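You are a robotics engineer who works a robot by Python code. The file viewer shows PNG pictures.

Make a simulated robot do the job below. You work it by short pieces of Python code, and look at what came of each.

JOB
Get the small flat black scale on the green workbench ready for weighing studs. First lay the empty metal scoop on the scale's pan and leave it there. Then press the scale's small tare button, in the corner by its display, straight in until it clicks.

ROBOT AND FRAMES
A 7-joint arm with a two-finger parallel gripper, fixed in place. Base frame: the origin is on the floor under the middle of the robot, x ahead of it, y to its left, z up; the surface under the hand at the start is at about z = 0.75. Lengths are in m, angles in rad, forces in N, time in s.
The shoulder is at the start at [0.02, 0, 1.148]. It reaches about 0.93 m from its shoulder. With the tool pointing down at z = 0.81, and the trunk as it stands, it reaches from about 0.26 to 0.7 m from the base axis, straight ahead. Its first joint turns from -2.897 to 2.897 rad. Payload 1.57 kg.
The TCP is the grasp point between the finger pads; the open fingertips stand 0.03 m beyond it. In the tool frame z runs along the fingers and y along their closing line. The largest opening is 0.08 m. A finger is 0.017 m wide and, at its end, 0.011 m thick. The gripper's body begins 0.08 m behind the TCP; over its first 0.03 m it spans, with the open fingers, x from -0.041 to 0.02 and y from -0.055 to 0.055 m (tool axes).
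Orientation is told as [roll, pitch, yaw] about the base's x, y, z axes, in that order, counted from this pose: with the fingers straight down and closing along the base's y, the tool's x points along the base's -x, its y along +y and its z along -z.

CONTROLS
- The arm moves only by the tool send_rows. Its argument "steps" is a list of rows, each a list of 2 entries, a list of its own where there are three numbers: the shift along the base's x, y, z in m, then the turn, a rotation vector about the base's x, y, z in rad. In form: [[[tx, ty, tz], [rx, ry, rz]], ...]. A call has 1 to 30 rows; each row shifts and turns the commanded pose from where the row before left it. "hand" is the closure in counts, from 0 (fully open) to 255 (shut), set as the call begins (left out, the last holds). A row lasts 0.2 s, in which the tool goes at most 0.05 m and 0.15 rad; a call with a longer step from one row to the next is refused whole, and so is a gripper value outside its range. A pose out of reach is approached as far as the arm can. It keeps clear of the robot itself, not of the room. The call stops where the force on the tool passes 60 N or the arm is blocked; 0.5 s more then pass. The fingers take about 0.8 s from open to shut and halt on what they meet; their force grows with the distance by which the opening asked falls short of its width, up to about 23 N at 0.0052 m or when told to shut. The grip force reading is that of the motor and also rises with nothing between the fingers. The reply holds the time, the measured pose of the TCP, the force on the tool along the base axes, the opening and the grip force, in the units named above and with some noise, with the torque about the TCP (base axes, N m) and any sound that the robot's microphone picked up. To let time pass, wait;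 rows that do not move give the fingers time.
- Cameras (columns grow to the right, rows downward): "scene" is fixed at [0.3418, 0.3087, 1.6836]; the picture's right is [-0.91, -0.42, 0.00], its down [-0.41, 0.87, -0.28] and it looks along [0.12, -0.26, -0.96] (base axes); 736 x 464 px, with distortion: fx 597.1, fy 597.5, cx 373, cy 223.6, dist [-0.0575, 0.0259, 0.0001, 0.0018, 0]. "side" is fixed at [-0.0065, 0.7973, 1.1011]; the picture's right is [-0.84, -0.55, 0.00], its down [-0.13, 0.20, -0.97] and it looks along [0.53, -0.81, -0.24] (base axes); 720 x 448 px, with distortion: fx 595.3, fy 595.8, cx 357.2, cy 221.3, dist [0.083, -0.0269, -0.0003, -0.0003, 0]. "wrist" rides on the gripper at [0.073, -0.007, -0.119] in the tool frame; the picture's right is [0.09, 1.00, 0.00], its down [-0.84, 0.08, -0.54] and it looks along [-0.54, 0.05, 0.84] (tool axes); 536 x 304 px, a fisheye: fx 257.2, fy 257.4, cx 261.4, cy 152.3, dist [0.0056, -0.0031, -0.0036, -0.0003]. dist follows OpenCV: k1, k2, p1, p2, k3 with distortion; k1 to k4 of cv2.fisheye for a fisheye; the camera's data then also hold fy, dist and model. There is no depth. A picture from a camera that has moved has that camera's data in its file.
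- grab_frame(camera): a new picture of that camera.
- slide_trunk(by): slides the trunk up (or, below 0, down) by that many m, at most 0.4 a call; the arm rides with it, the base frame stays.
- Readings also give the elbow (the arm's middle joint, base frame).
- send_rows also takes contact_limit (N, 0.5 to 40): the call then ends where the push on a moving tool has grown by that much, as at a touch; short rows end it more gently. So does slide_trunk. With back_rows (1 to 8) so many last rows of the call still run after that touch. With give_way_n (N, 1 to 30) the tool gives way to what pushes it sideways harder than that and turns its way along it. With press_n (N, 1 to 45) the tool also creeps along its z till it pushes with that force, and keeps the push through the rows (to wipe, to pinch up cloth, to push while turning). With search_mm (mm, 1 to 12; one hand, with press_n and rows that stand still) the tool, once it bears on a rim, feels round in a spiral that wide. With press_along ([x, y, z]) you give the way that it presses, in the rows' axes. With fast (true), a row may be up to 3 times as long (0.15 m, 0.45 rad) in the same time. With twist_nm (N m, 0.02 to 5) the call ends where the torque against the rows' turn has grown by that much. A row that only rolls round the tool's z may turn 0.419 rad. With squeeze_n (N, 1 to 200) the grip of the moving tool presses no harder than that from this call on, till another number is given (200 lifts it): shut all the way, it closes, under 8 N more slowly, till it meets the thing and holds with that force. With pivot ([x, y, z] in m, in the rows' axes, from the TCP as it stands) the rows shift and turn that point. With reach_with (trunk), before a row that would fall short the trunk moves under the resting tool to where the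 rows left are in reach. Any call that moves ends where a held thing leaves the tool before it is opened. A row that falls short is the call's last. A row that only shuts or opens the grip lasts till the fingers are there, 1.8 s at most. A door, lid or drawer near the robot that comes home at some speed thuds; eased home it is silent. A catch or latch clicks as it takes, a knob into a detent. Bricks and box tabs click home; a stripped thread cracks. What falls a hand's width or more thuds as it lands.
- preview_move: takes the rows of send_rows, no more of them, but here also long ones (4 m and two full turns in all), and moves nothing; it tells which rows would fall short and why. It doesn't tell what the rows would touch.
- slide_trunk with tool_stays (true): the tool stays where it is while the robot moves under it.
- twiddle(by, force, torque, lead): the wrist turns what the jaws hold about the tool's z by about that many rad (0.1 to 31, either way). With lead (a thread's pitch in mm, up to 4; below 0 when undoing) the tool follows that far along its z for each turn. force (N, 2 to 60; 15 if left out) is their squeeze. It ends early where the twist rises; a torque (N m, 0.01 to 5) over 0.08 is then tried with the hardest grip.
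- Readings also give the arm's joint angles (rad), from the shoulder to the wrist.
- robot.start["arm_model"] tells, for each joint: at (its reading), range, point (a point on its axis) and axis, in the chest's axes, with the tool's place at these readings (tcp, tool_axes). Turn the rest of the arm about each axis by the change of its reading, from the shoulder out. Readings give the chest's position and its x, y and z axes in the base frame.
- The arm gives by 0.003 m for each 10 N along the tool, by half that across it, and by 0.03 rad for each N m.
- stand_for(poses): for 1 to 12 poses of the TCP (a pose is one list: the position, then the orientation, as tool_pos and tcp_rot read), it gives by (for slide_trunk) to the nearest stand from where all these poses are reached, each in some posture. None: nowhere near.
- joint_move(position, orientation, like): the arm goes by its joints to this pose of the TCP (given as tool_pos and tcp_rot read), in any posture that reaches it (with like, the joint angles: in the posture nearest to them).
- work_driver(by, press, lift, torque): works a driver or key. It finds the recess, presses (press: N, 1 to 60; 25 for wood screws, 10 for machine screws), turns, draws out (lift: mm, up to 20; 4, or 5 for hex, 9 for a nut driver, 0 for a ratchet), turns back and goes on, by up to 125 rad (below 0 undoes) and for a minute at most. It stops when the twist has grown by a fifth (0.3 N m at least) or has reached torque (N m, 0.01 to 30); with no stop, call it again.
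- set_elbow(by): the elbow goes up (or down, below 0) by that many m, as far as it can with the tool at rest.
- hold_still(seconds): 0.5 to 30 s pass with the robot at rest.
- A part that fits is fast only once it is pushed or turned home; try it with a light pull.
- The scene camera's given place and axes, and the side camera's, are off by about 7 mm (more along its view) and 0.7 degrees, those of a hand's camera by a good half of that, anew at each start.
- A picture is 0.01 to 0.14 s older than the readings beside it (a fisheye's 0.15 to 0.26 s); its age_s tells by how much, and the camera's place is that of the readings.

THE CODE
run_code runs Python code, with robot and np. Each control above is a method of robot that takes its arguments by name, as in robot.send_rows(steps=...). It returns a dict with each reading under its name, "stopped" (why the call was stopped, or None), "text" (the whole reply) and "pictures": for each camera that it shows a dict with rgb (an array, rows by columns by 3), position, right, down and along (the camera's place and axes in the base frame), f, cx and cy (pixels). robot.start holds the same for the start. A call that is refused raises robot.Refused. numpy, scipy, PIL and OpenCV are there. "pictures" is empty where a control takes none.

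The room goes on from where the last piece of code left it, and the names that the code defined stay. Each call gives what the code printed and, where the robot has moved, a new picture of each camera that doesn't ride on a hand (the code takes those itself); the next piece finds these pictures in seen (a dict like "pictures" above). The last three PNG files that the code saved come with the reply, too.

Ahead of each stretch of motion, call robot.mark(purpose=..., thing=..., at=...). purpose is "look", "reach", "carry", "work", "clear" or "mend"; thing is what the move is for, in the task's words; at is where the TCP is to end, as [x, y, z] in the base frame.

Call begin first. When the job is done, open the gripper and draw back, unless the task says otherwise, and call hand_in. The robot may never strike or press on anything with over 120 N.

Request:
begin()

```text
The code runs in /workdir/runs/start0.
t: 0.0
tool_pos: [0.4611, -0.0772, 1.069]
tcp_rot: [0.0, 0.0, 0.0]
contact_force: [0.3, -0.7, -0.2]
ft_torque: [0.01, 0.0, 0.0]
width: 0.0801
grip_force: 0.0
joint angles: [0.115, 0.358, -0.072, 1.871, 0.031, 0.915, -0.201]
elbow: [0.1766, -0.0218, 1.4733]
trunk travel left (down, up): [-0.328, 0.152]
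chest position: [-0.0002, -0.0002, 1.1483]
chest axes: [[1.0, 0.0, 0.0], [0.0, 1.0, 0.0], [0.0, 0.0, 1.0]]
at 0 s; pictures: scene, side
```

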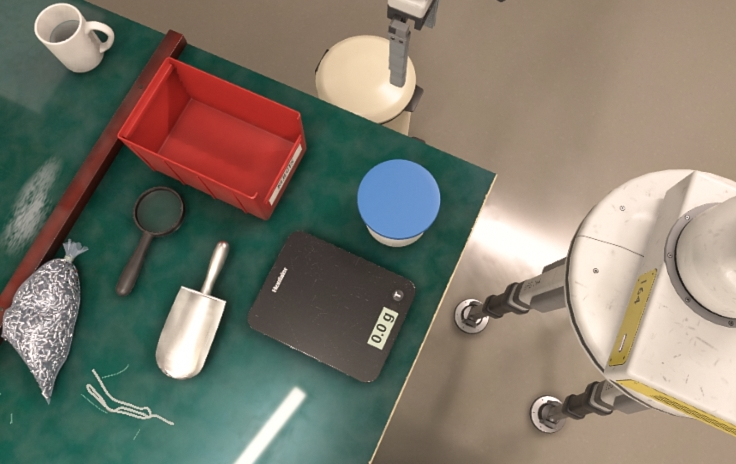

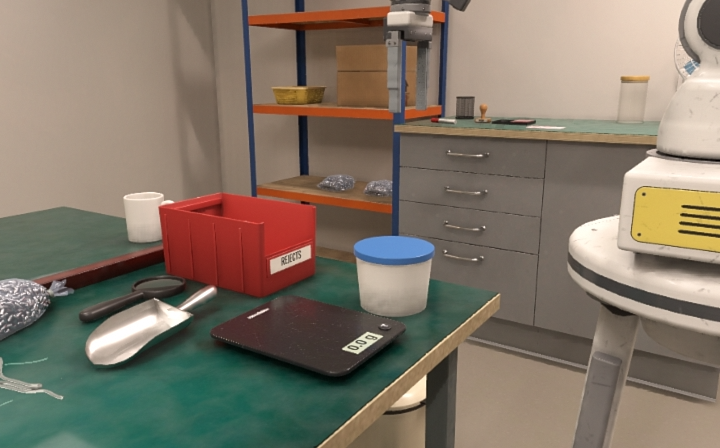

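```python
import cv2, numpy as np
from PIL import Image
print(robot.start.keys())
print(robot.start['text'])
print(robot.start['arm_model'])
P={}
for c in ['scene','side','wrist']:
    r=robot.grab_frame(camera=c)
    P[c]=r['pictures'][c]
    print(c,{k:v for k,v in P[c].items() if k!='rgb'})
def crop(p,box,s,name):
    im=p['rgb'] if isinstance(p,dict) else p
    x0,y0,x1,y1=box
    a=cv2.resize(np.ascontiguousarray(im[y0:y1,x0:x1]),None,fx=s,fy=s,interpolation=cv2.INTER_CUBIC)
    Image.fromarray(a).save(name)
crop(P['scene'],(130,200,450,400),4,'a.png')
crop(P['side'],(70,250,430,400),4,'b.png')
crop(P['wrist'],(0,0,536,304),2,'c.png')
```

```text
dict_keys(['stopped', 'text', 't', 'tool_pos', 'tcp_rot', 'contact_force', 'ft_torque', 'width', 'grip_force', 'joint angles', 'elbow', 'trunk travel left (down, up)', 'chest position', 'chest axes', 'pictures', 'arm_model'])
t: 0.0
tool_pos: [0.4611, -0.0772, 1.069]
tcp_rot: [0.0, 0.0, 0.0]
contact_force: [0.3, -0.7, -0.2]
ft_torque: [0.01, 0.0, 0.0]
width: 0.0801
grip_force: 0.0
joint angles: [0.115, 0.358, -0.072, 1.871, 0.031, 0.915, -0.201]
elbow: [0.1766, -0.0218, 1.4733]
trunk travel left (down, up): [-0.328, 0.152]
chest position: [-0.0002, -0.0002, 1.1483]
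chest axes: [[1.0, 0.0, 0.0], [0.0, 1.0, 0.0], [0.0, 0.0, 1.0]]
{'at': [0.11449, 0.35762, -0.07086, 1.87012, 0.03124, 0.9149, -0.20019], 'range': [[-2.86234, 2.86234], [-1.46608, 2.05949], [-2.56563, 2.56563], [0.03491, 2.56563], [-2.86234, 2.86234], [-2.00713, 2.00713], [-3.00197, 3.00197]], 'point': [[0.02, 0.0, -0.14], [0.02, 0.0, 0.0], [0.0575, -0.0043, 0.1012], [0.1766, -0.0204, 0.3253], [0.2818, -0.0407, 0.286], [0.4614, -0.0771, 0.145], [0.4614, -0.0771, 0.075]], 'axis': [[0.0, 0.0, -1.0], [0.1142, 0.9935, 0.0], [0.3477, -0.04, 0.9368], [0.1798, 0.9834, -0.0248], [0.7767, -0.1574, -0.6099], [0.1986, 0.9801, 0.0], [0.0, 0.0, -1.0]], 'slides': [False, False, False, False, False, False, False], 'tcp': [0.4614, -0.0771, -0.08], 'tool_axes': [[-1.0, -0.0002, 0.0], [-0.0002, 1.0, 0.0], [0.0, 0.0, -1.0]]}
scene {'position': array([0.3418, 0.3087, 1.6836]), 'right': array([-0.9062, -0.4228,  0.    ]), 'down': array([-0.4054,  0.8689, -0.2842]), 'along': array([ 0.1201, -0.2575, -0.9588]), 'f': 597.1, 'cx': 373.0, 'cy': 223.6, 'fy': 597.5, 'dist': array([-0.0575,  0.0259,  0.0001,  0.0018,  0.    ]), 'model': 'radial', 'age_s': 0.038}
side {'position': array([-0.0065,  0.7973,  1.1011]), 'right': array([-0.8378, -0.546 ,  0.    ]), 'down': array([-0.133 ,  0.2042, -0.9699]), 'along': array([ 0.5295, -0.8126, -0.2437]), 'f': 595.3, 'cx': 357.2, 'cy': 221.3, 'fy': 595.8, 'dist': array([ 0.083 , -0.0269, -0.0003, -0.0003,  0.    ]), 'model': 'radial', 'age_s': 0.052}
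wrist {'position': array([ 0.389 , -0.0849,  1.1868]), 'right': array([-9.290e-02,  9.956e-01,  4.000e-04]), 'down': array([0.8361, 0.0777, 0.543 ]), 'along': array([ 0.5407,  0.0508, -0.8397]), 'f': 257.2, 'cx': 261.4, 'cy': 152.3, 'fy': 257.4, 'dist': array([ 0.0056, -0.0031, -0.0036, -0.0003]), 'model': 'fisheye', 'age_s': 0.195}
at 0 s; pictures: a.png, b.png, c.png
```

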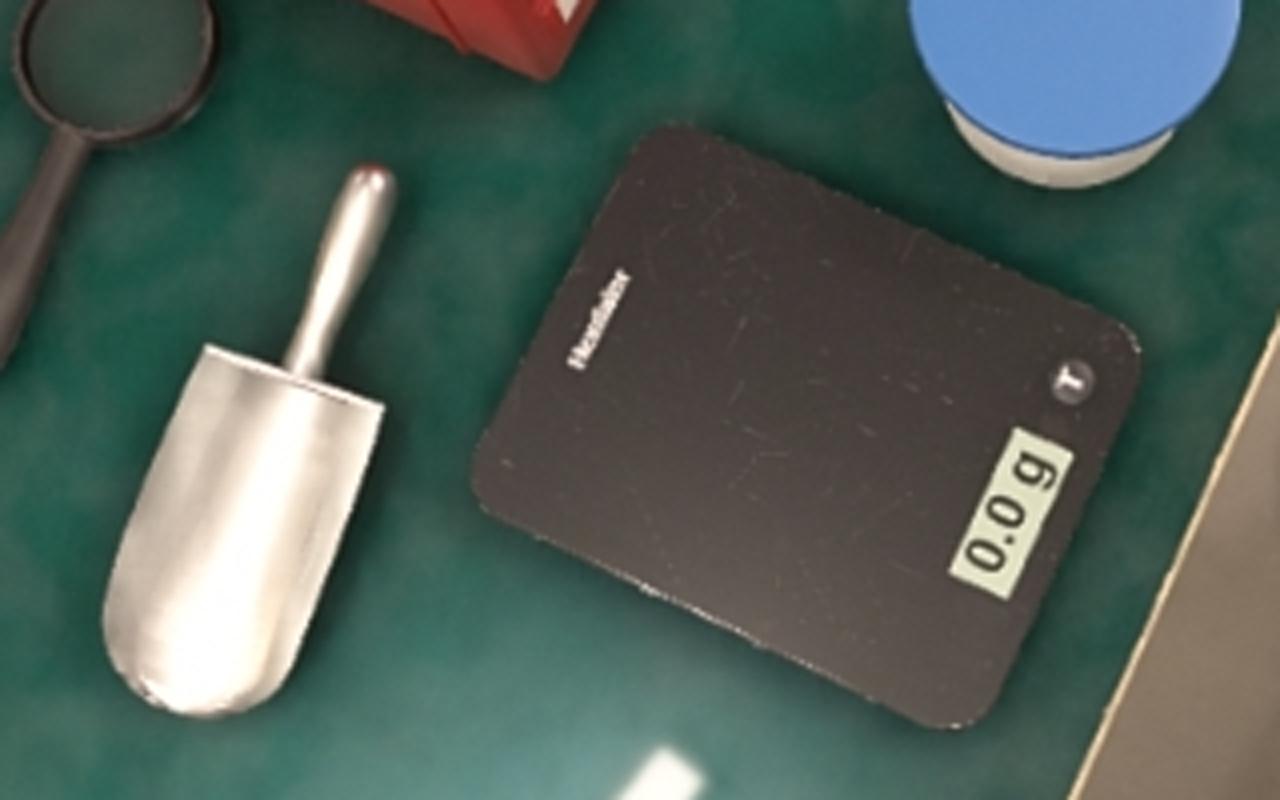

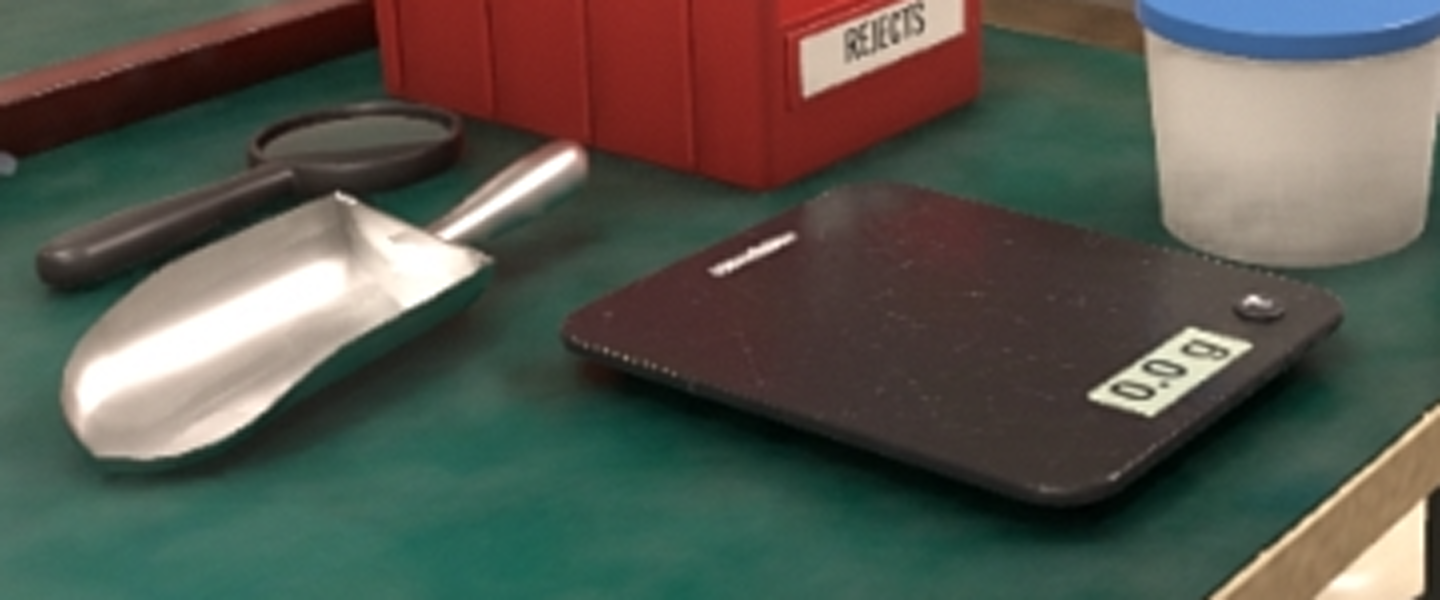

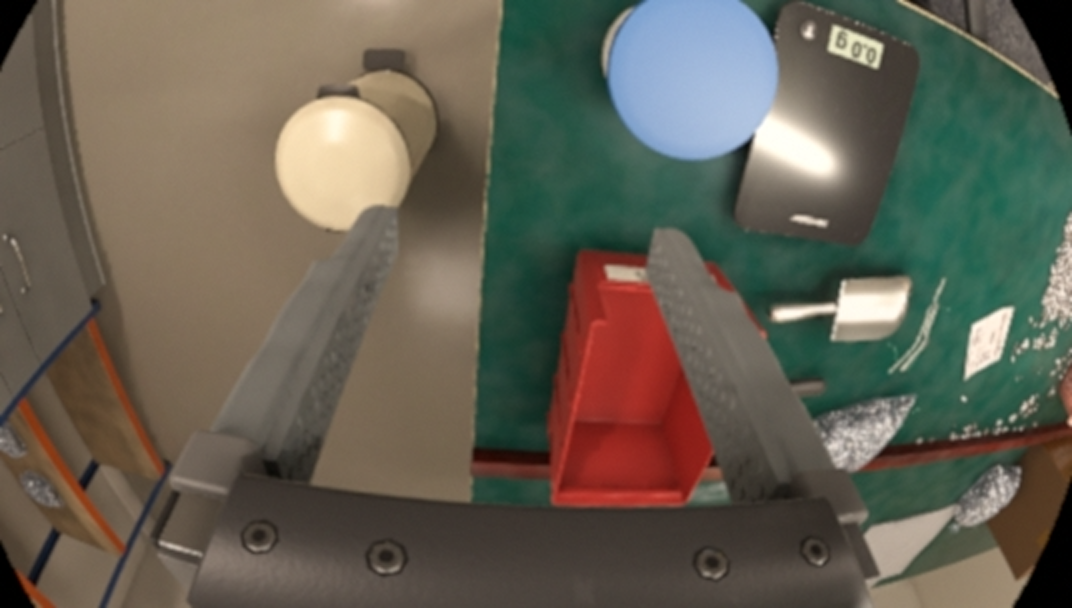

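```python
def KD(p):
    return np.array([[p['f'],0,p['cx']],[0,p['fy'],p['cy']],[0,0,1.]]),np.array(p['dist'],float)
def Rm(p): return np.stack([p['right'],p['down'],p['along']],1)
def ray(p,uv):
    K,D=KD(p); x=np.array([[uv]],float)
    n=(cv2.fisheye.undistortPoints(x,K,D) if p['model']=='fisheye' else cv2.undistortPoints(x,K,D))[0,0]
    d=Rm(p)@np.array([n[0],n[1],1]); return np.array(p['position']),d/np.linalg.norm(d)
def proj(p,X):
    K,D=KD(p); X=np.atleast_2d(np.array(X,float)); c=(X-p['position'])@Rm(p)
    if p['model']=='fisheye': return cv2.fisheye.projectPoints(c[None],np.zeros(3),np.zeros(3),K,D)[0][0]
    return cv2.projectPoints(c,np.zeros(3),np.zeros(3),K,D)[0][:,0]
def onz(p,uv,z):
    o,d=ray(p,uv); return o+d*(z-o[2])/d[2]
def tri(*obs):
    A=np.zeros((3,3));b=np.zeros(3);rs=[ray(p,uv) for p,uv in obs]
    for o,d in rs:
        M=np.eye(3)-np.outer(d,d);A+=M;b+=M@o
    X=np.linalg.solve(A,b)
    return X.round(4),[round(float(np.linalg.norm(np.cross(X-o,d))),4) for o,d in rs]
def un(u,v,x0,y0,s): return (x0+(u+.5)/s-.5,y0+(v+.5)/s-.5)
A=lambda u,v:(P['scene'],un(u,v,130,200,4))
B=lambda u,v:(P['side'],un(u,v,70,250,4))
C=lambda u,v:(P['wrist'],un(u,v,0,0,2))
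pts={'button':[A(1071,381),B(1258,301),C(809,30)],
'disp1':[A(1017,427),B(1192,327),C(828,51)],
'disp2':[A(1074,452),B(1252,343),C(835,24)],
'disp3':[A(1006,599),B(1149,417),C(883,44)],
'disp4':[A(949,572),B(1087,397),C(877,69)],
'logo':[A(599,319),B(753,253),C(809,220)],
'backfar':[A(207,346),B(338,192),C(833,340)],
'backnear':[A(385,406),B(494,260),C(840,280)],
'hend':[A(374,172),B(578,155),C(773,315)],
'hroot':[A(303,372),B(440,240),C(835,309)],
'tip':[A(178,712),B(95,458),C(908,308)],
'tablecorner':[(P['scene'],(496,175)),(P['side'],(499,294))],
}
for k,v in pts.items(): print(k,tri(*v),tri(*v[:2]))
```

```text
button (array([0.3674, 0.1534, 0.7723]), [0.0065, 0.0025, 0.0079]) (array([0.3729, 0.1504, 0.7684]), [0.0011, 0.0011])
disp1 (array([0.3791, 0.178 , 0.7695]), [0.0064, 0.0018, 0.0069]) (array([0.3842, 0.1748, 0.7655]), [0.0014, 0.0014])
disp2 (array([0.3546, 0.1785, 0.7708]), [0.0072, 0.003, 0.0084]) (array([0.3607, 0.1746, 0.7656]), [0.001, 0.001])
disp3 (array([0.3554, 0.2385, 0.7689]), [0.0066, 0.0025, 0.0081]) (array([0.361 , 0.2361, 0.7651]), [0.0011, 0.0011])
disp4 (array([0.3795, 0.2382, 0.7686]), [0.0061, 0.0016, 0.007]) (array([0.3845, 0.2359, 0.7653]), [0.0014, 0.0014])
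logo (array([0.5433, 0.2092, 0.7676]), [0.0075, 0.0016, 0.0084]) (array([0.5504, 0.2057, 0.7649]), [0.0011, 0.0011])
backfar (array([0.6688, 0.2851, 0.7892]), [0.0081, 0.0007, 0.0086]) (array([0.6769, 0.2813, 0.7867]), [0.0013, 0.0013])
backnear (array([0.6019, 0.2741, 0.7734]), [0.0065, 0.0025, 0.0084]) (array([0.6081, 0.2722, 0.773 ]), [0.0007, 0.0007])
hend (array([0.6465, 0.1966, 0.7807]), [0.0084, 0.0015, 0.0074]) (array([0.6542, 0.1916, 0.7769]), [0.0027, 0.0027])
hroot (array([0.6331, 0.2762, 0.7777]), [0.0089, 0.003, 0.007]) (array([0.6408, 0.2719, 0.7734]), [0.0041, 0.0041])
tip (array([0.6261, 0.4109, 0.7575]), [0.0034, 0.0023, 0.003]) (array([0.6298, 0.4088, 0.7531]), [0.0003, 0.0003])
tablecorner (array([ 0.3064, -0.1097,  0.7431]), [0.0015, 0.0015]) (array([ 0.3064, -0.1097,  0.7431]), [0.0015, 0.0015])
at 0 s; pictures: none, as the robot has not moved
```

```python
for uv in [(660,110),(1160,335),(985,745),(455,490)]:
    print('scale corner',onz(*A(*uv),0.765).round(3))
print('lid',tri((P['scene'],(399,199)),(P['side'],(394,247))))
print('bin',tri((P['scene'],(118,136)),(P['side'],(159,207))),tri((P['scene'],(266,219)),(P['side'],(261,297))))
print('magn',onz(P['scene'],(159,210),0.76),onz(P['scene'],(185,210),0.76),onz(P['scene'],(124,291),0.76))
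yaw=np.radians(-83.6)
poses=[[0.645,0.245,0.92,0,0,yaw],[0.645,0.245,0.785,0,0,yaw],[0.48,0.15,0.80,0,0,yaw],[0.37,0.15,0.79,0,0,yaw],[0.37,0.15,0.88,0,0,yaw]]
print(robot.stand_for(poses=poses))
p0=np.array(robot.start['tool_pos'])
print(robot.preview_move(steps=[[list(np.array(poses[0][:3])-p0),[0,0,yaw]],[[0,0,-0.135],[0,0,0]],[[0,0,0.07],[0,0,0]],[[-0.165,-0.095,0],[0,0,0]],[[0,0,-0.05],[0,0,0]],[[-0.11,0,0],[0,0,0]]])['text'])
```

```text
scale corner [0.568 0.121 0.765]
scale corner [0.35  0.119 0.765]
scale corner [0.346 0.289 0.765]
scale corner [0.571 0.289 0.765]
lid (array([0.4274, 0.0301, 0.8392]), [0.0014, 0.0014])
bin (array([0.849 , 0.1262, 0.8687]), [0.0023, 0.0023]) (array([0.6204, 0.1233, 0.7472]), [0.0018, 0.0018])
magn [0.78519849 0.18791041 0.76      ] [0.74604995 0.16969314 0.76      ] [0.76713021 0.32748904 0.76      ]
{'stopped': None, 'text': 'by: None', 'by': None, 'pictures': {}}
every row is in reach
at 0 s; pictures: scene, side
```

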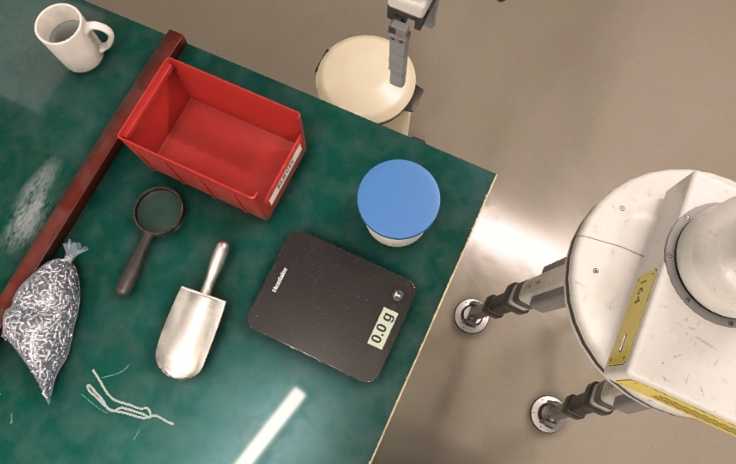

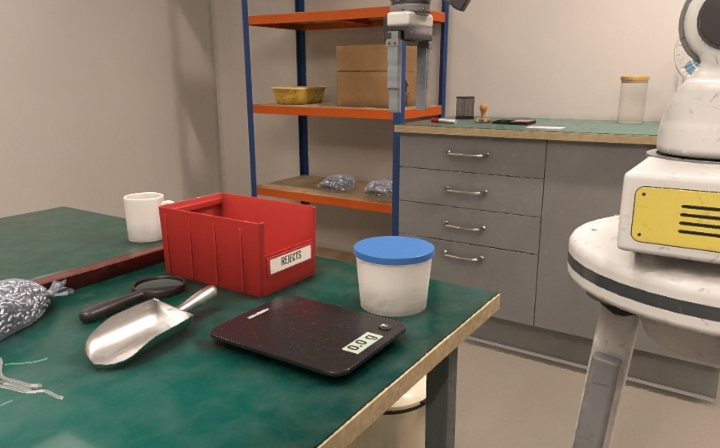

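```python
for p in poses: print(p,robot.stand_for(poses=[p])['text'])
print(robot.stand_for(poses=poses[:3])['text'])
print(robot.preview_move(steps=[[list(np.array(poses[0][:3])-p0),[0,0,yaw]],[[0,0,-0.14],[0,0,0]],[[0,0,0.075],[0,0,0]],[[-0.165,-0.095,0],[0,0,0]],[[0,0,-0.05],[0,0,0]],[[0,0,0.06],[0,0,0]],[[-0.11,0,0],[0,0,0]],[[0,0,-0.075],[0,0,0]],[[0,0,0.12],[0,0,0]]])['text'])
```

```text
[0.645, 0.245, 0.92, 0, 0, np.float64(-1.4590952546672593)] by: None
[0.645, 0.245, 0.785, 0, 0, np.float64(-1.4590952546672593)] by: None
[0.48, 0.15, 0.8, 0, 0, np.float64(-1.4590952546672593)] by: 0.0
[0.37, 0.15, 0.79, 0, 0, np.float64(-1.4590952546672593)] by: 0.0
[0.37, 0.15, 0.88, 0, 0, np.float64(-1.4590952546672593)] by: 0.0
by: None
every row is in reach
at 0 s; pictures: scene, side
```

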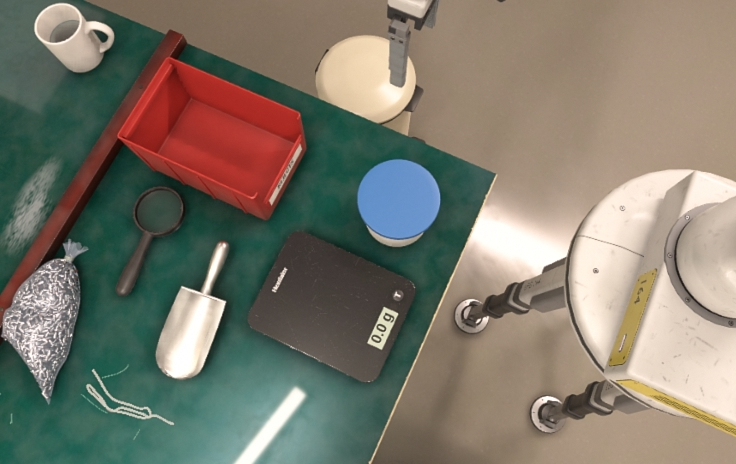

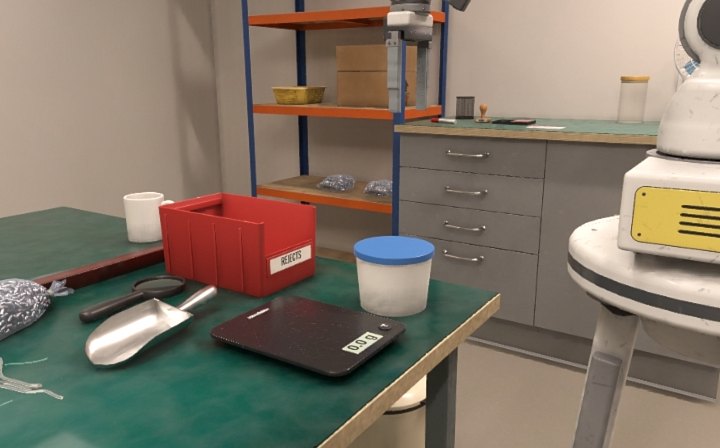

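```python
from scipy.spatial.transform import Rotation as Ro
cur={'p':np.array(robot.start['tool_pos'],float),'R':Ro.identity()}
def rows_to(p,R=None,vmax=0.042,wmax=0.135,nmin=3,ease=True):
    R=cur['R'] if R is None else R
    d=np.array(p,float)-cur['p']; w=(R*cur['R'].inv()).as_rotvec()
    n=nmin
    while True:
        k=np.arange(n)+.5
        v=np.minimum(1,np.minimum(k,n-k)/2.0) if ease else np.ones(n)
        v=v/v.sum()
        if v.max()*np.linalg.norm(d)<=vmax and v.max()*np.linalg.norm(w)<=wmax: break
        n+=1
    return [[(d*a).tolist(),(w*a).tolist()] for a in v]
def go(p,R=None,vmax=0.042,nmin=3,ease=True,**kw):
    rows=rows_to(p,R,vmax=vmax,nmin=nmin,ease=ease)
    r=robot.send_rows(steps=rows,**kw)
    cur['p']=np.array(p,float) if r['stopped'] is None else np.array(r['tool_pos'],float)
    if R is not None: cur['R']=R
    print(r['text']); return r
def snap():
    return {c:robot.grab_frame(camera=c)['pictures'][c] for c in ['scene','side','wrist']}
robot.mark(purpose='reach',thing='metal scoop',at=[0.640,0.245,0.79])
r=go([0.640,0.247,0.885],Ro.from_euler('xyz',[0,0,yaw]),hand=90)
P1=snap()
crop(P1['wrist'],(0,0,536,304),3,'c.png')
```

```text
t: 3.1
tool_pos: [0.6402, 0.2472, 0.8841]
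tcp_rot: [-0.004, 0.002, -1.454]
contact_force: [0.7, 0.3, 0.5]
ft_torque: [0.02, -0.03, 0.01]
width: 0.0519
grip_force: 0.1
joint angles: [-0.496, 1.25, -0.307, 0.815, 0.328, 1.117, 1.702]
elbow: [0.3337, 0.1576, 1.2308]
joints allow a turn about the tool's z of: [1.396, -5.061]
trunk travel left (down, up): [-0.328, 0.152]
chest position: [-0.0003, -0.0002, 1.1483]
chest axes: [[1.0, 0.0, 0.0001], [0.0, 1.0, 0.0001], [-0.0001, -0.0001, 1.0]]
at 3 s; pictures: scene, side, c.png
```

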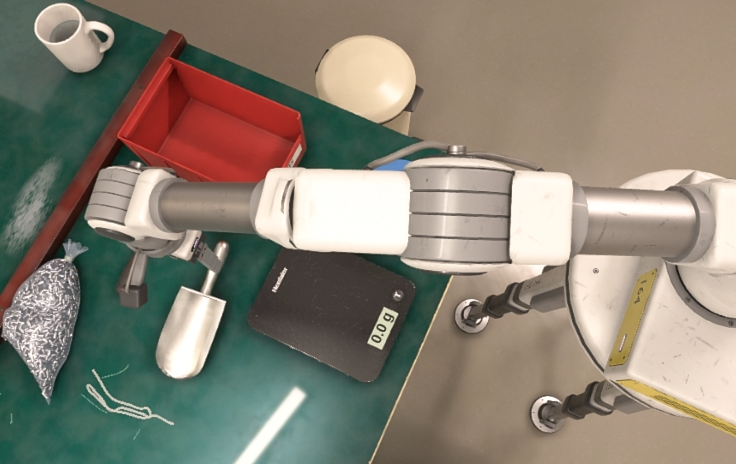

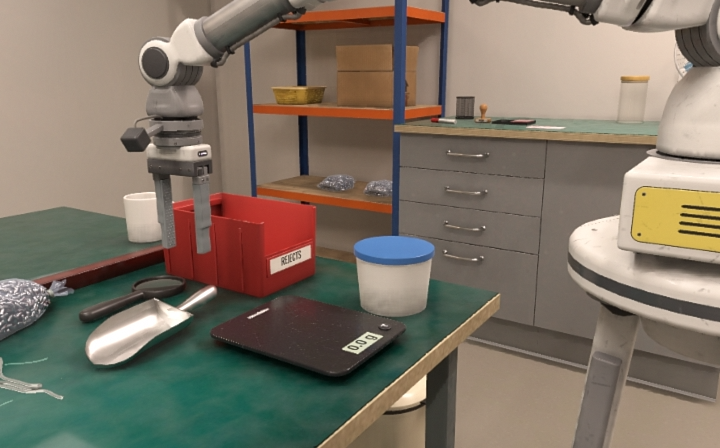

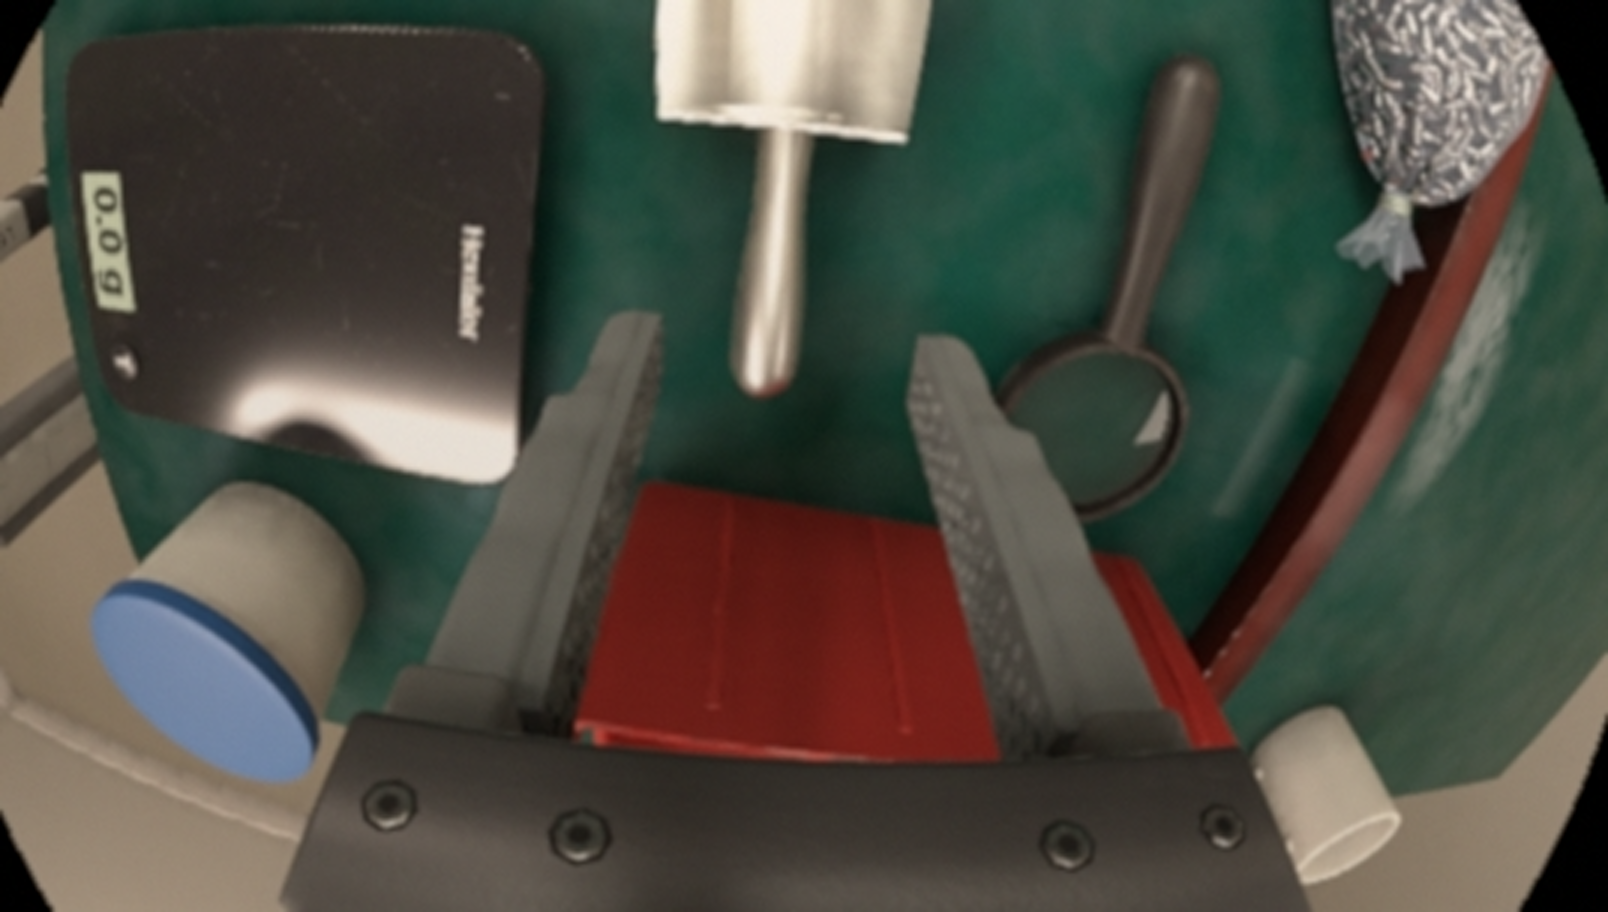

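```python
r1=robot.grab_frame(camera='wrist')
R0=np.diag([-1.,1,-1])
def toolT(r): return np.array(r['tool_pos']),Ro.from_euler('xyz',r['tcp_rot']).as_matrix()@R0
T0=toolT(robot.start);T1=toolT(r)
def tips(T,w):
    return [T[0]+T[1]@np.array([x,s*(w/2+t),0.03]) for s in(-1,1) for t in (0,0.011) for x in(-.0085,.0085)]
def over(p,box,s,Xs):
    x0,y0,x1,y1=box
    a=cv2.resize(np.ascontiguousarray(p['rgb'][y0:y1,x0:x1]),None,fx=s,fy=s,interpolation=cv2.INTER_CUBIC)
    for u,v in proj(p,Xs):
        cv2.circle(a,(int(round((u-x0+.5)*s-.5)),int(round((v-y0+.5)*s-.5))),2,(255,255,0),-1)
    return a
a=over(P['side'],(370,50,450,130),8,tips(T0,0.08));b=over(P1['side'],(145,190,225,270),8,tips(T1,0.0519))
Image.fromarray(np.hstack([a,b])).save('a.png')
a=over(P['scene'],(360,20,440,100),8,tips(T0,0.08));b=over(P1['scene'],(160,210,240,290),8,tips(T1,0.0519))
Image.fromarray(np.hstack([a,b])).save('b.png')
a=over(P['wrist'],(160,80,380,160),6,tips(T0,0.08));b=over(P1['wrist'],(160,80,380,160),6,tips(T1,0.0519))
Image.fromarray(np.vstack([a,b])).save('c.png')
```

```text
at 3 s; pictures: a.png, b.png, c.png
```

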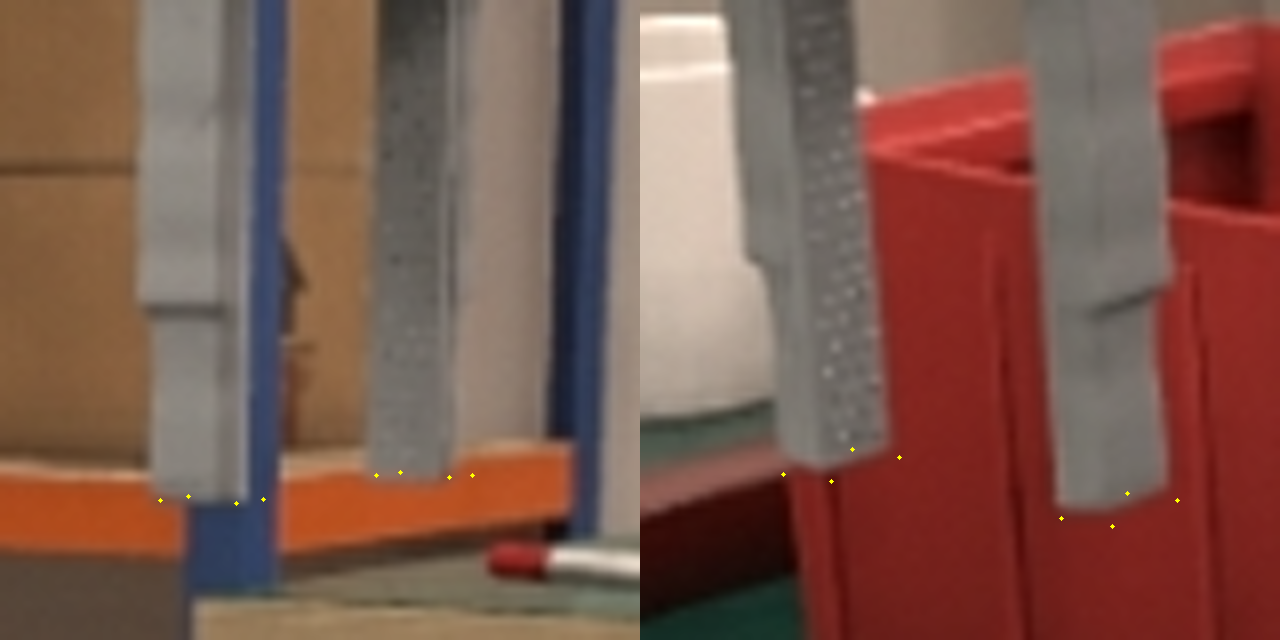

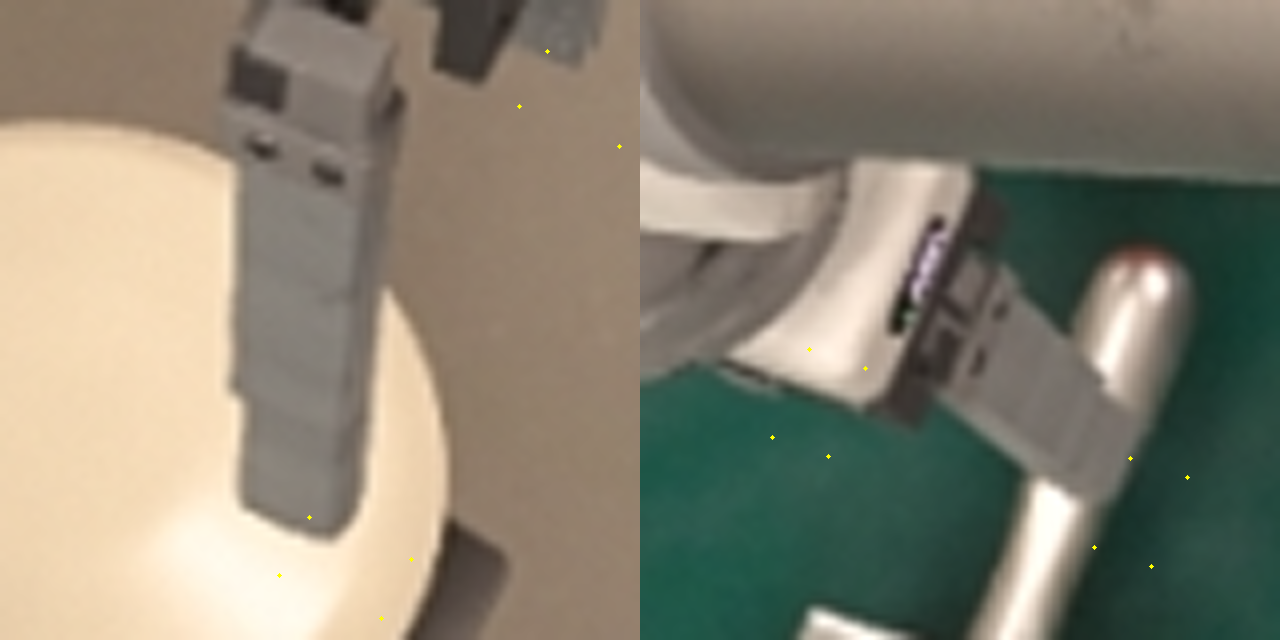

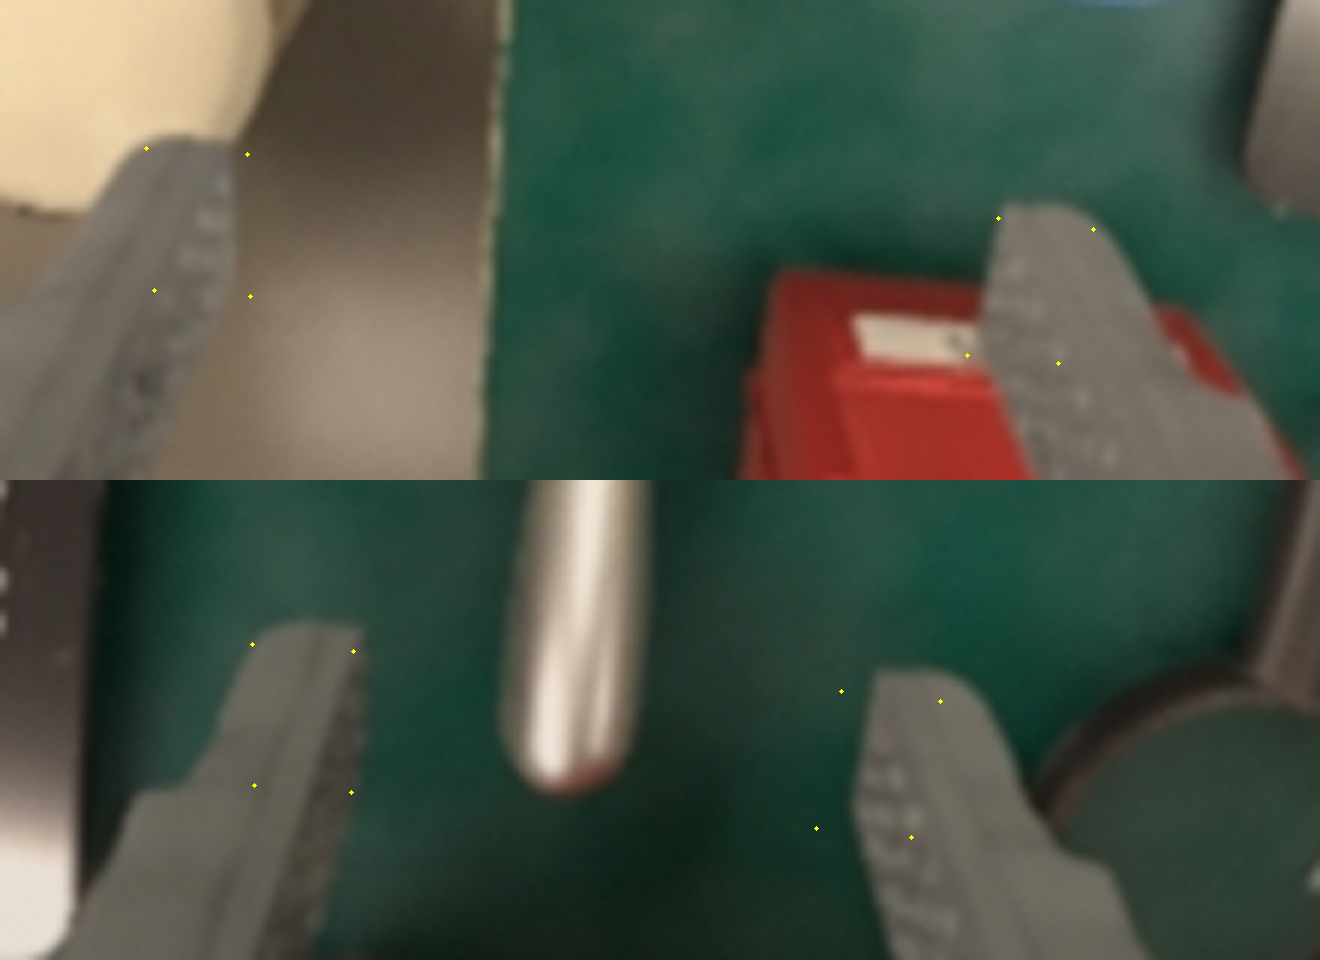

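```python
print(r1.keys(),r1['text'])
for i in range(5):
    q=robot.grab_frame(camera='wrist');w=q['pictures']['wrist'];print(q.get('tool_pos'),q.get('tcp_rot'),w['position'],w['along'],w['right'])
w=P1['wrist'];print(w['position'],w['along'],w['right'])
for T,w in((T0,P['wrist']),(T1,P1['wrist'])):
    print(T[1].T@(w['position']-T[0]),(T[1].T@Rm(w)).T.round(4))
print(robot.start['pictures'].keys())
```

```text
dict_keys(['stopped', 'text', 'taken', 'pictures']) taken
None None [0.6272 0.3196 1.0037] [ 0.1101 -0.5284 -0.8418] [ 0.9783  0.2069 -0.0019]
None None [0.6272 0.3196 1.0037] [ 0.1101 -0.5284 -0.8418] [ 0.9783  0.2069 -0.0019]
None None [0.6272 0.3196 1.0037] [ 0.1101 -0.5284 -0.8418] [ 0.9783  0.2069 -0.0019]
None None [0.6272 0.3196 1.0037] [ 0.1101 -0.5284 -0.8418] [ 0.9783  0.2069 -0.0019]
None None [0.6272 0.3196 1.0037] [ 0.1101 -0.5284 -0.8418] [ 0.9783  0.2069 -0.0019]
[0.6272 0.3196 1.0037] [ 0.1101 -0.5284 -0.8418] [ 0.9783  0.2069 -0.0019]
[ 0.0721 -0.0077 -0.1178] [[ 9.290e-02  9.956e-01 -4.000e-04]
 [-8.361e-01  7.770e-02 -5.430e-01]
 [-5.407e-01  5.080e-02  8.397e-01]]
[ 0.0736607  -0.00495236 -0.11943406] [[ 0.0915  0.9957 -0.0019]
 [-0.8371  0.0759 -0.5418]
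 [-0.5393  0.0511  0.8405]]
dict_keys(['scene', 'wrist', 'side'])
at 3 s; pictures: none, as the robot has not moved
```

```python
from scipy.optimize import least_squares
D_=lambda u,v:(P1['wrist'],un(u,v,0,0,3))
P['scene']['n']='scene';P['side']['n']='side';P['wrist']['n']='w0';P1['wrist']['n']='w1'
add={'button':D_(122,361),'disp1':D_(135,311),'disp2':D_(99,310),'disp3':D_(81,173),'disp4':D_(120,173),'logo':D_(471,282),'backfar':D_(908,140),'backnear':D_(658,119)}
obs={k:list(v) for k,v in pts.items() if k not in('hend','hroot','tip')}
for k,v in add.items(): obs[k].append(v)
obs['bincorner']=[A(548,82),B(765,190),C(582,250)[:0] or D_(645,481)]
obs['scratch']=[A(508,463),B(608,314),D_(502,96)]
Ts={'w0':T0,'w1':T1}
cpos=np.array([0.073,-0.0066,-0.1187]);cR=Ro.from_matrix((T0[1].T@Rm(P['wrist'])+T1[1].T@Rm(P1['wrist']))/2).as_matrix()
def tp(T,x,y,z=0.03): return T[0]+T[1]@np.array([x,y,z])
# known points: (camera, 3D, observed px)
known=[]
def shiftobs(p,X,du,dv): known.append((p,X,proj(p,X)[0]+np.array([du,dv])))
shiftobs(P['side'],tp(T0,0,.045),-12/8,0);shiftobs(P['side'],tp(T0,0,-.045),-12/8,3/8)
shiftobs(P['side'],tp(T1,0,.031),-8/8,-11/8);shiftobs(P['side'],tp(T1,0,-.031),-7/8,-12/8)
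shiftobs(P['scene'],tp(T0,0,.051),-43/8,-72/8);shiftobs(P['scene'],tp(T0,0,-.04),-38/8,-78/8)
shiftobs(P['scene'],tp(T1,0,-.037),-45/8,-58/8)
# wrist: midpoint of inner near corners, in tool frame
wk=[(np.array([.0085,-.04,.03]),un(238,141,160,80,6)),(np.array([.0085,.04,.03]),un(1004,204,160,80,6)),
(np.array([.0085,-.026,.03]),un(366,628-480,160,80,6)),(np.array([.0085,.026,.03]),un(876,667-480,160,80,6)),(np.array([-.0085,.026,.03]),un(852,805-480,160,80,6)),(np.array([-.0085,-.026,.03]),un(364,765-480,160,80,6))]
def fix(p,x,T=None,off=None):
    q=dict(p);n=p['n']
    if n in('scene','side'):
        e=x[0:6] if n=='scene' else x[6:12]
        R=Ro.from_rotvec(e[3:]).as_matrix()@Rm(p);q['position']=p['position']+e[:3]
    else:
        e=x[12:18];T=Ts[n] if T is None else T
        R=T[1]@Ro.from_rotvec(e[3:]).as_matrix()@cR;q['position']=T[0]+T[1]@(cpos+e[:3])
        if off is not None: R=Ro.from_rotvec(off[3:]).as_matrix()@R;q['position']=q['position']+off[:3]
    q['right'],q['down'],q['along']=R.T;return q
def BA():
    names=list(obs);ws=list(Ts);nw=len(ws)
    def res(x):
        o={n:x[19+6*i:25+6*i] for i,n in enumerate(ws)};X=x[19+6*nw:].reshape(-1,3);out=[]
        for k,Xk in zip(names,X):
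            for p,uv in obs[k]: out+=list((proj(fix(p,x,off=o.get(p['n'])),Xk)[0]-uv)/0.6)
        for p,Xk,uv in known: out+=list((proj(fix(p,x),Xk)[0]-uv)/1.0)
        for Xk,uv in wk: out+=list((proj(fix(P['wrist'],x,T=(np.zeros(3),np.eye(3))),Xk+[0,np.sign(Xk[1])*x[18],0])[0]-uv)/1.0)
        out+=list(x[:18]/np.array(([.006]*3+[.009]*3)*2+[.003]*3+[.005]*3))+[x[18]/.001]
        for n in ws: out+=list(o[n]/np.array([.001]*3+[.002]*3))
        return np.array(out)
    x0=np.concatenate([np.zeros(19+6*nw)]+[tri(*obs[k])[0] for k in names])
    s=least_squares(res,x0,loss='soft_l1',x_scale=.005)
    print('cost',s.cost,len(s.fun),'max',np.abs(s.fun).max());print(s.x[:19+6*nw].round(4))
    XX=dict(zip(names,s.x[19+6*nw:].reshape(-1,3)))
    for k in names: print(k,XX[k].round(4))
    return s.x,XX
xb,XX=BA()
F=lambda o:(fix(o[0],xb),o[1])
print('hend',tri(F(A(371,188)),F(B(568,162)),F(D_(765,362))))
print('hmid',tri(F(A(340,275)),F(B(503,203)),F(D_(775,250))))
print('hroot',tri(F(A(305,365)),F(B(442,238)),F(D_(784,135))))
print('tip',tri(*[F(o) for o in pts['tip']]))
for uv in [(660,110),(1160,335),(985,745),(455,490)]:
    print('scale corner',onz(*F(A(*uv)),XX['disp1'][2]).round(3))
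```

```text
cost 13.102355697495396 137 max 2.3820965367149447
[-0.005   0.0016 -0.004   0.0054  0.0064 -0.0011 -0.0053  0.0024  0.0002
 -0.0013  0.0022  0.0013 -0.002  -0.0012  0.0005 -0.0038 -0.0042  0.0013
  0.0008  0.      0.0005  0.0001  0.0011 -0.0001  0.0004  0.     -0.0006
 -0.     -0.0007  0.     -0.0004]
button [0.3626 0.1589 0.7718]
disp1 [0.3743 0.1831 0.7688]
disp2 [0.3504 0.1829 0.7698]
disp3 [0.3506 0.2438 0.7692]
disp4 [0.3748 0.2433 0.7684]
logo [0.5383 0.214  0.7679]
backfar [0.6646 0.2888 0.7891]
backnear [0.5955 0.2788 0.7755]
tablecorner [ 0.2968 -0.0976  0.7481]
bincorner [0.6058 0.1341 0.7512]
scratch [0.5443 0.2781 0.7677]
hend (array([0.6402, 0.2068, 0.7781]), [0.0005, 0.0022, 0.0021])
hmid (array([0.6358, 0.2427, 0.7746]), [0.0009, 0.0022, 0.0028])
hroot (array([0.6302, 0.2782, 0.7748]), [0.0009, 0.0042, 0.0035])
tip (array([0.6216, 0.4145, 0.7576]), [0.0052, 0.0035, 0.0082])
scale corner [0.555 0.129 0.769]
scale corner [0.339 0.128 0.769]
scale corner [0.336 0.295 0.769]
scale corner [0.558 0.296 0.769]
at 3 s; pictures: none, as the robot has not moved
```

```python
Rg=Ro.from_euler('xyz',[0,0,np.radians(-82)])
G=np.array([0.6327,0.261,0.789])
robot.mark(purpose='reach',thing='metal scoop',at=G.tolist())
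print(robot.preview_move(steps=rows_to(G,Rg,vmax=0.025))['text'])
r=go(G,Rg,vmax=0.025)
P2=snap();T2=toolT(r)
crop(P2['wrist'],(0,0,536,304),3,'c.png')
crop(P2['side'],(70,230,270,380),6,'b.png')
```

```text
every row is in reach
t: 4.8
tool_pos: [0.6351, 0.2608, 0.788]
tcp_rot: [-0.004, 0.002, -1.435]
contact_force: [0.7, -0.3, -0.6]
ft_torque: [0.01, 0.0, 0.0]
width: 0.0519
grip_force: 0.1
joint angles: [-0.497, 1.445, -0.288, 0.691, 0.335, 1.038, 1.719]
elbow: [0.3435, 0.1649, 1.1595]
joints allow a turn about the tool's z of: [1.396, -5.061]
trunk travel left (down, up): [-0.328, 0.152]
chest position: [-0.0002, -0.0002, 1.1483]
chest axes: [[1.0, 0.0, 0.0], [0.0, 1.0, 0.0], [0.0, 0.0, 1.0]]
at 5 s; pictures: scene, side, c.png, b.png
```

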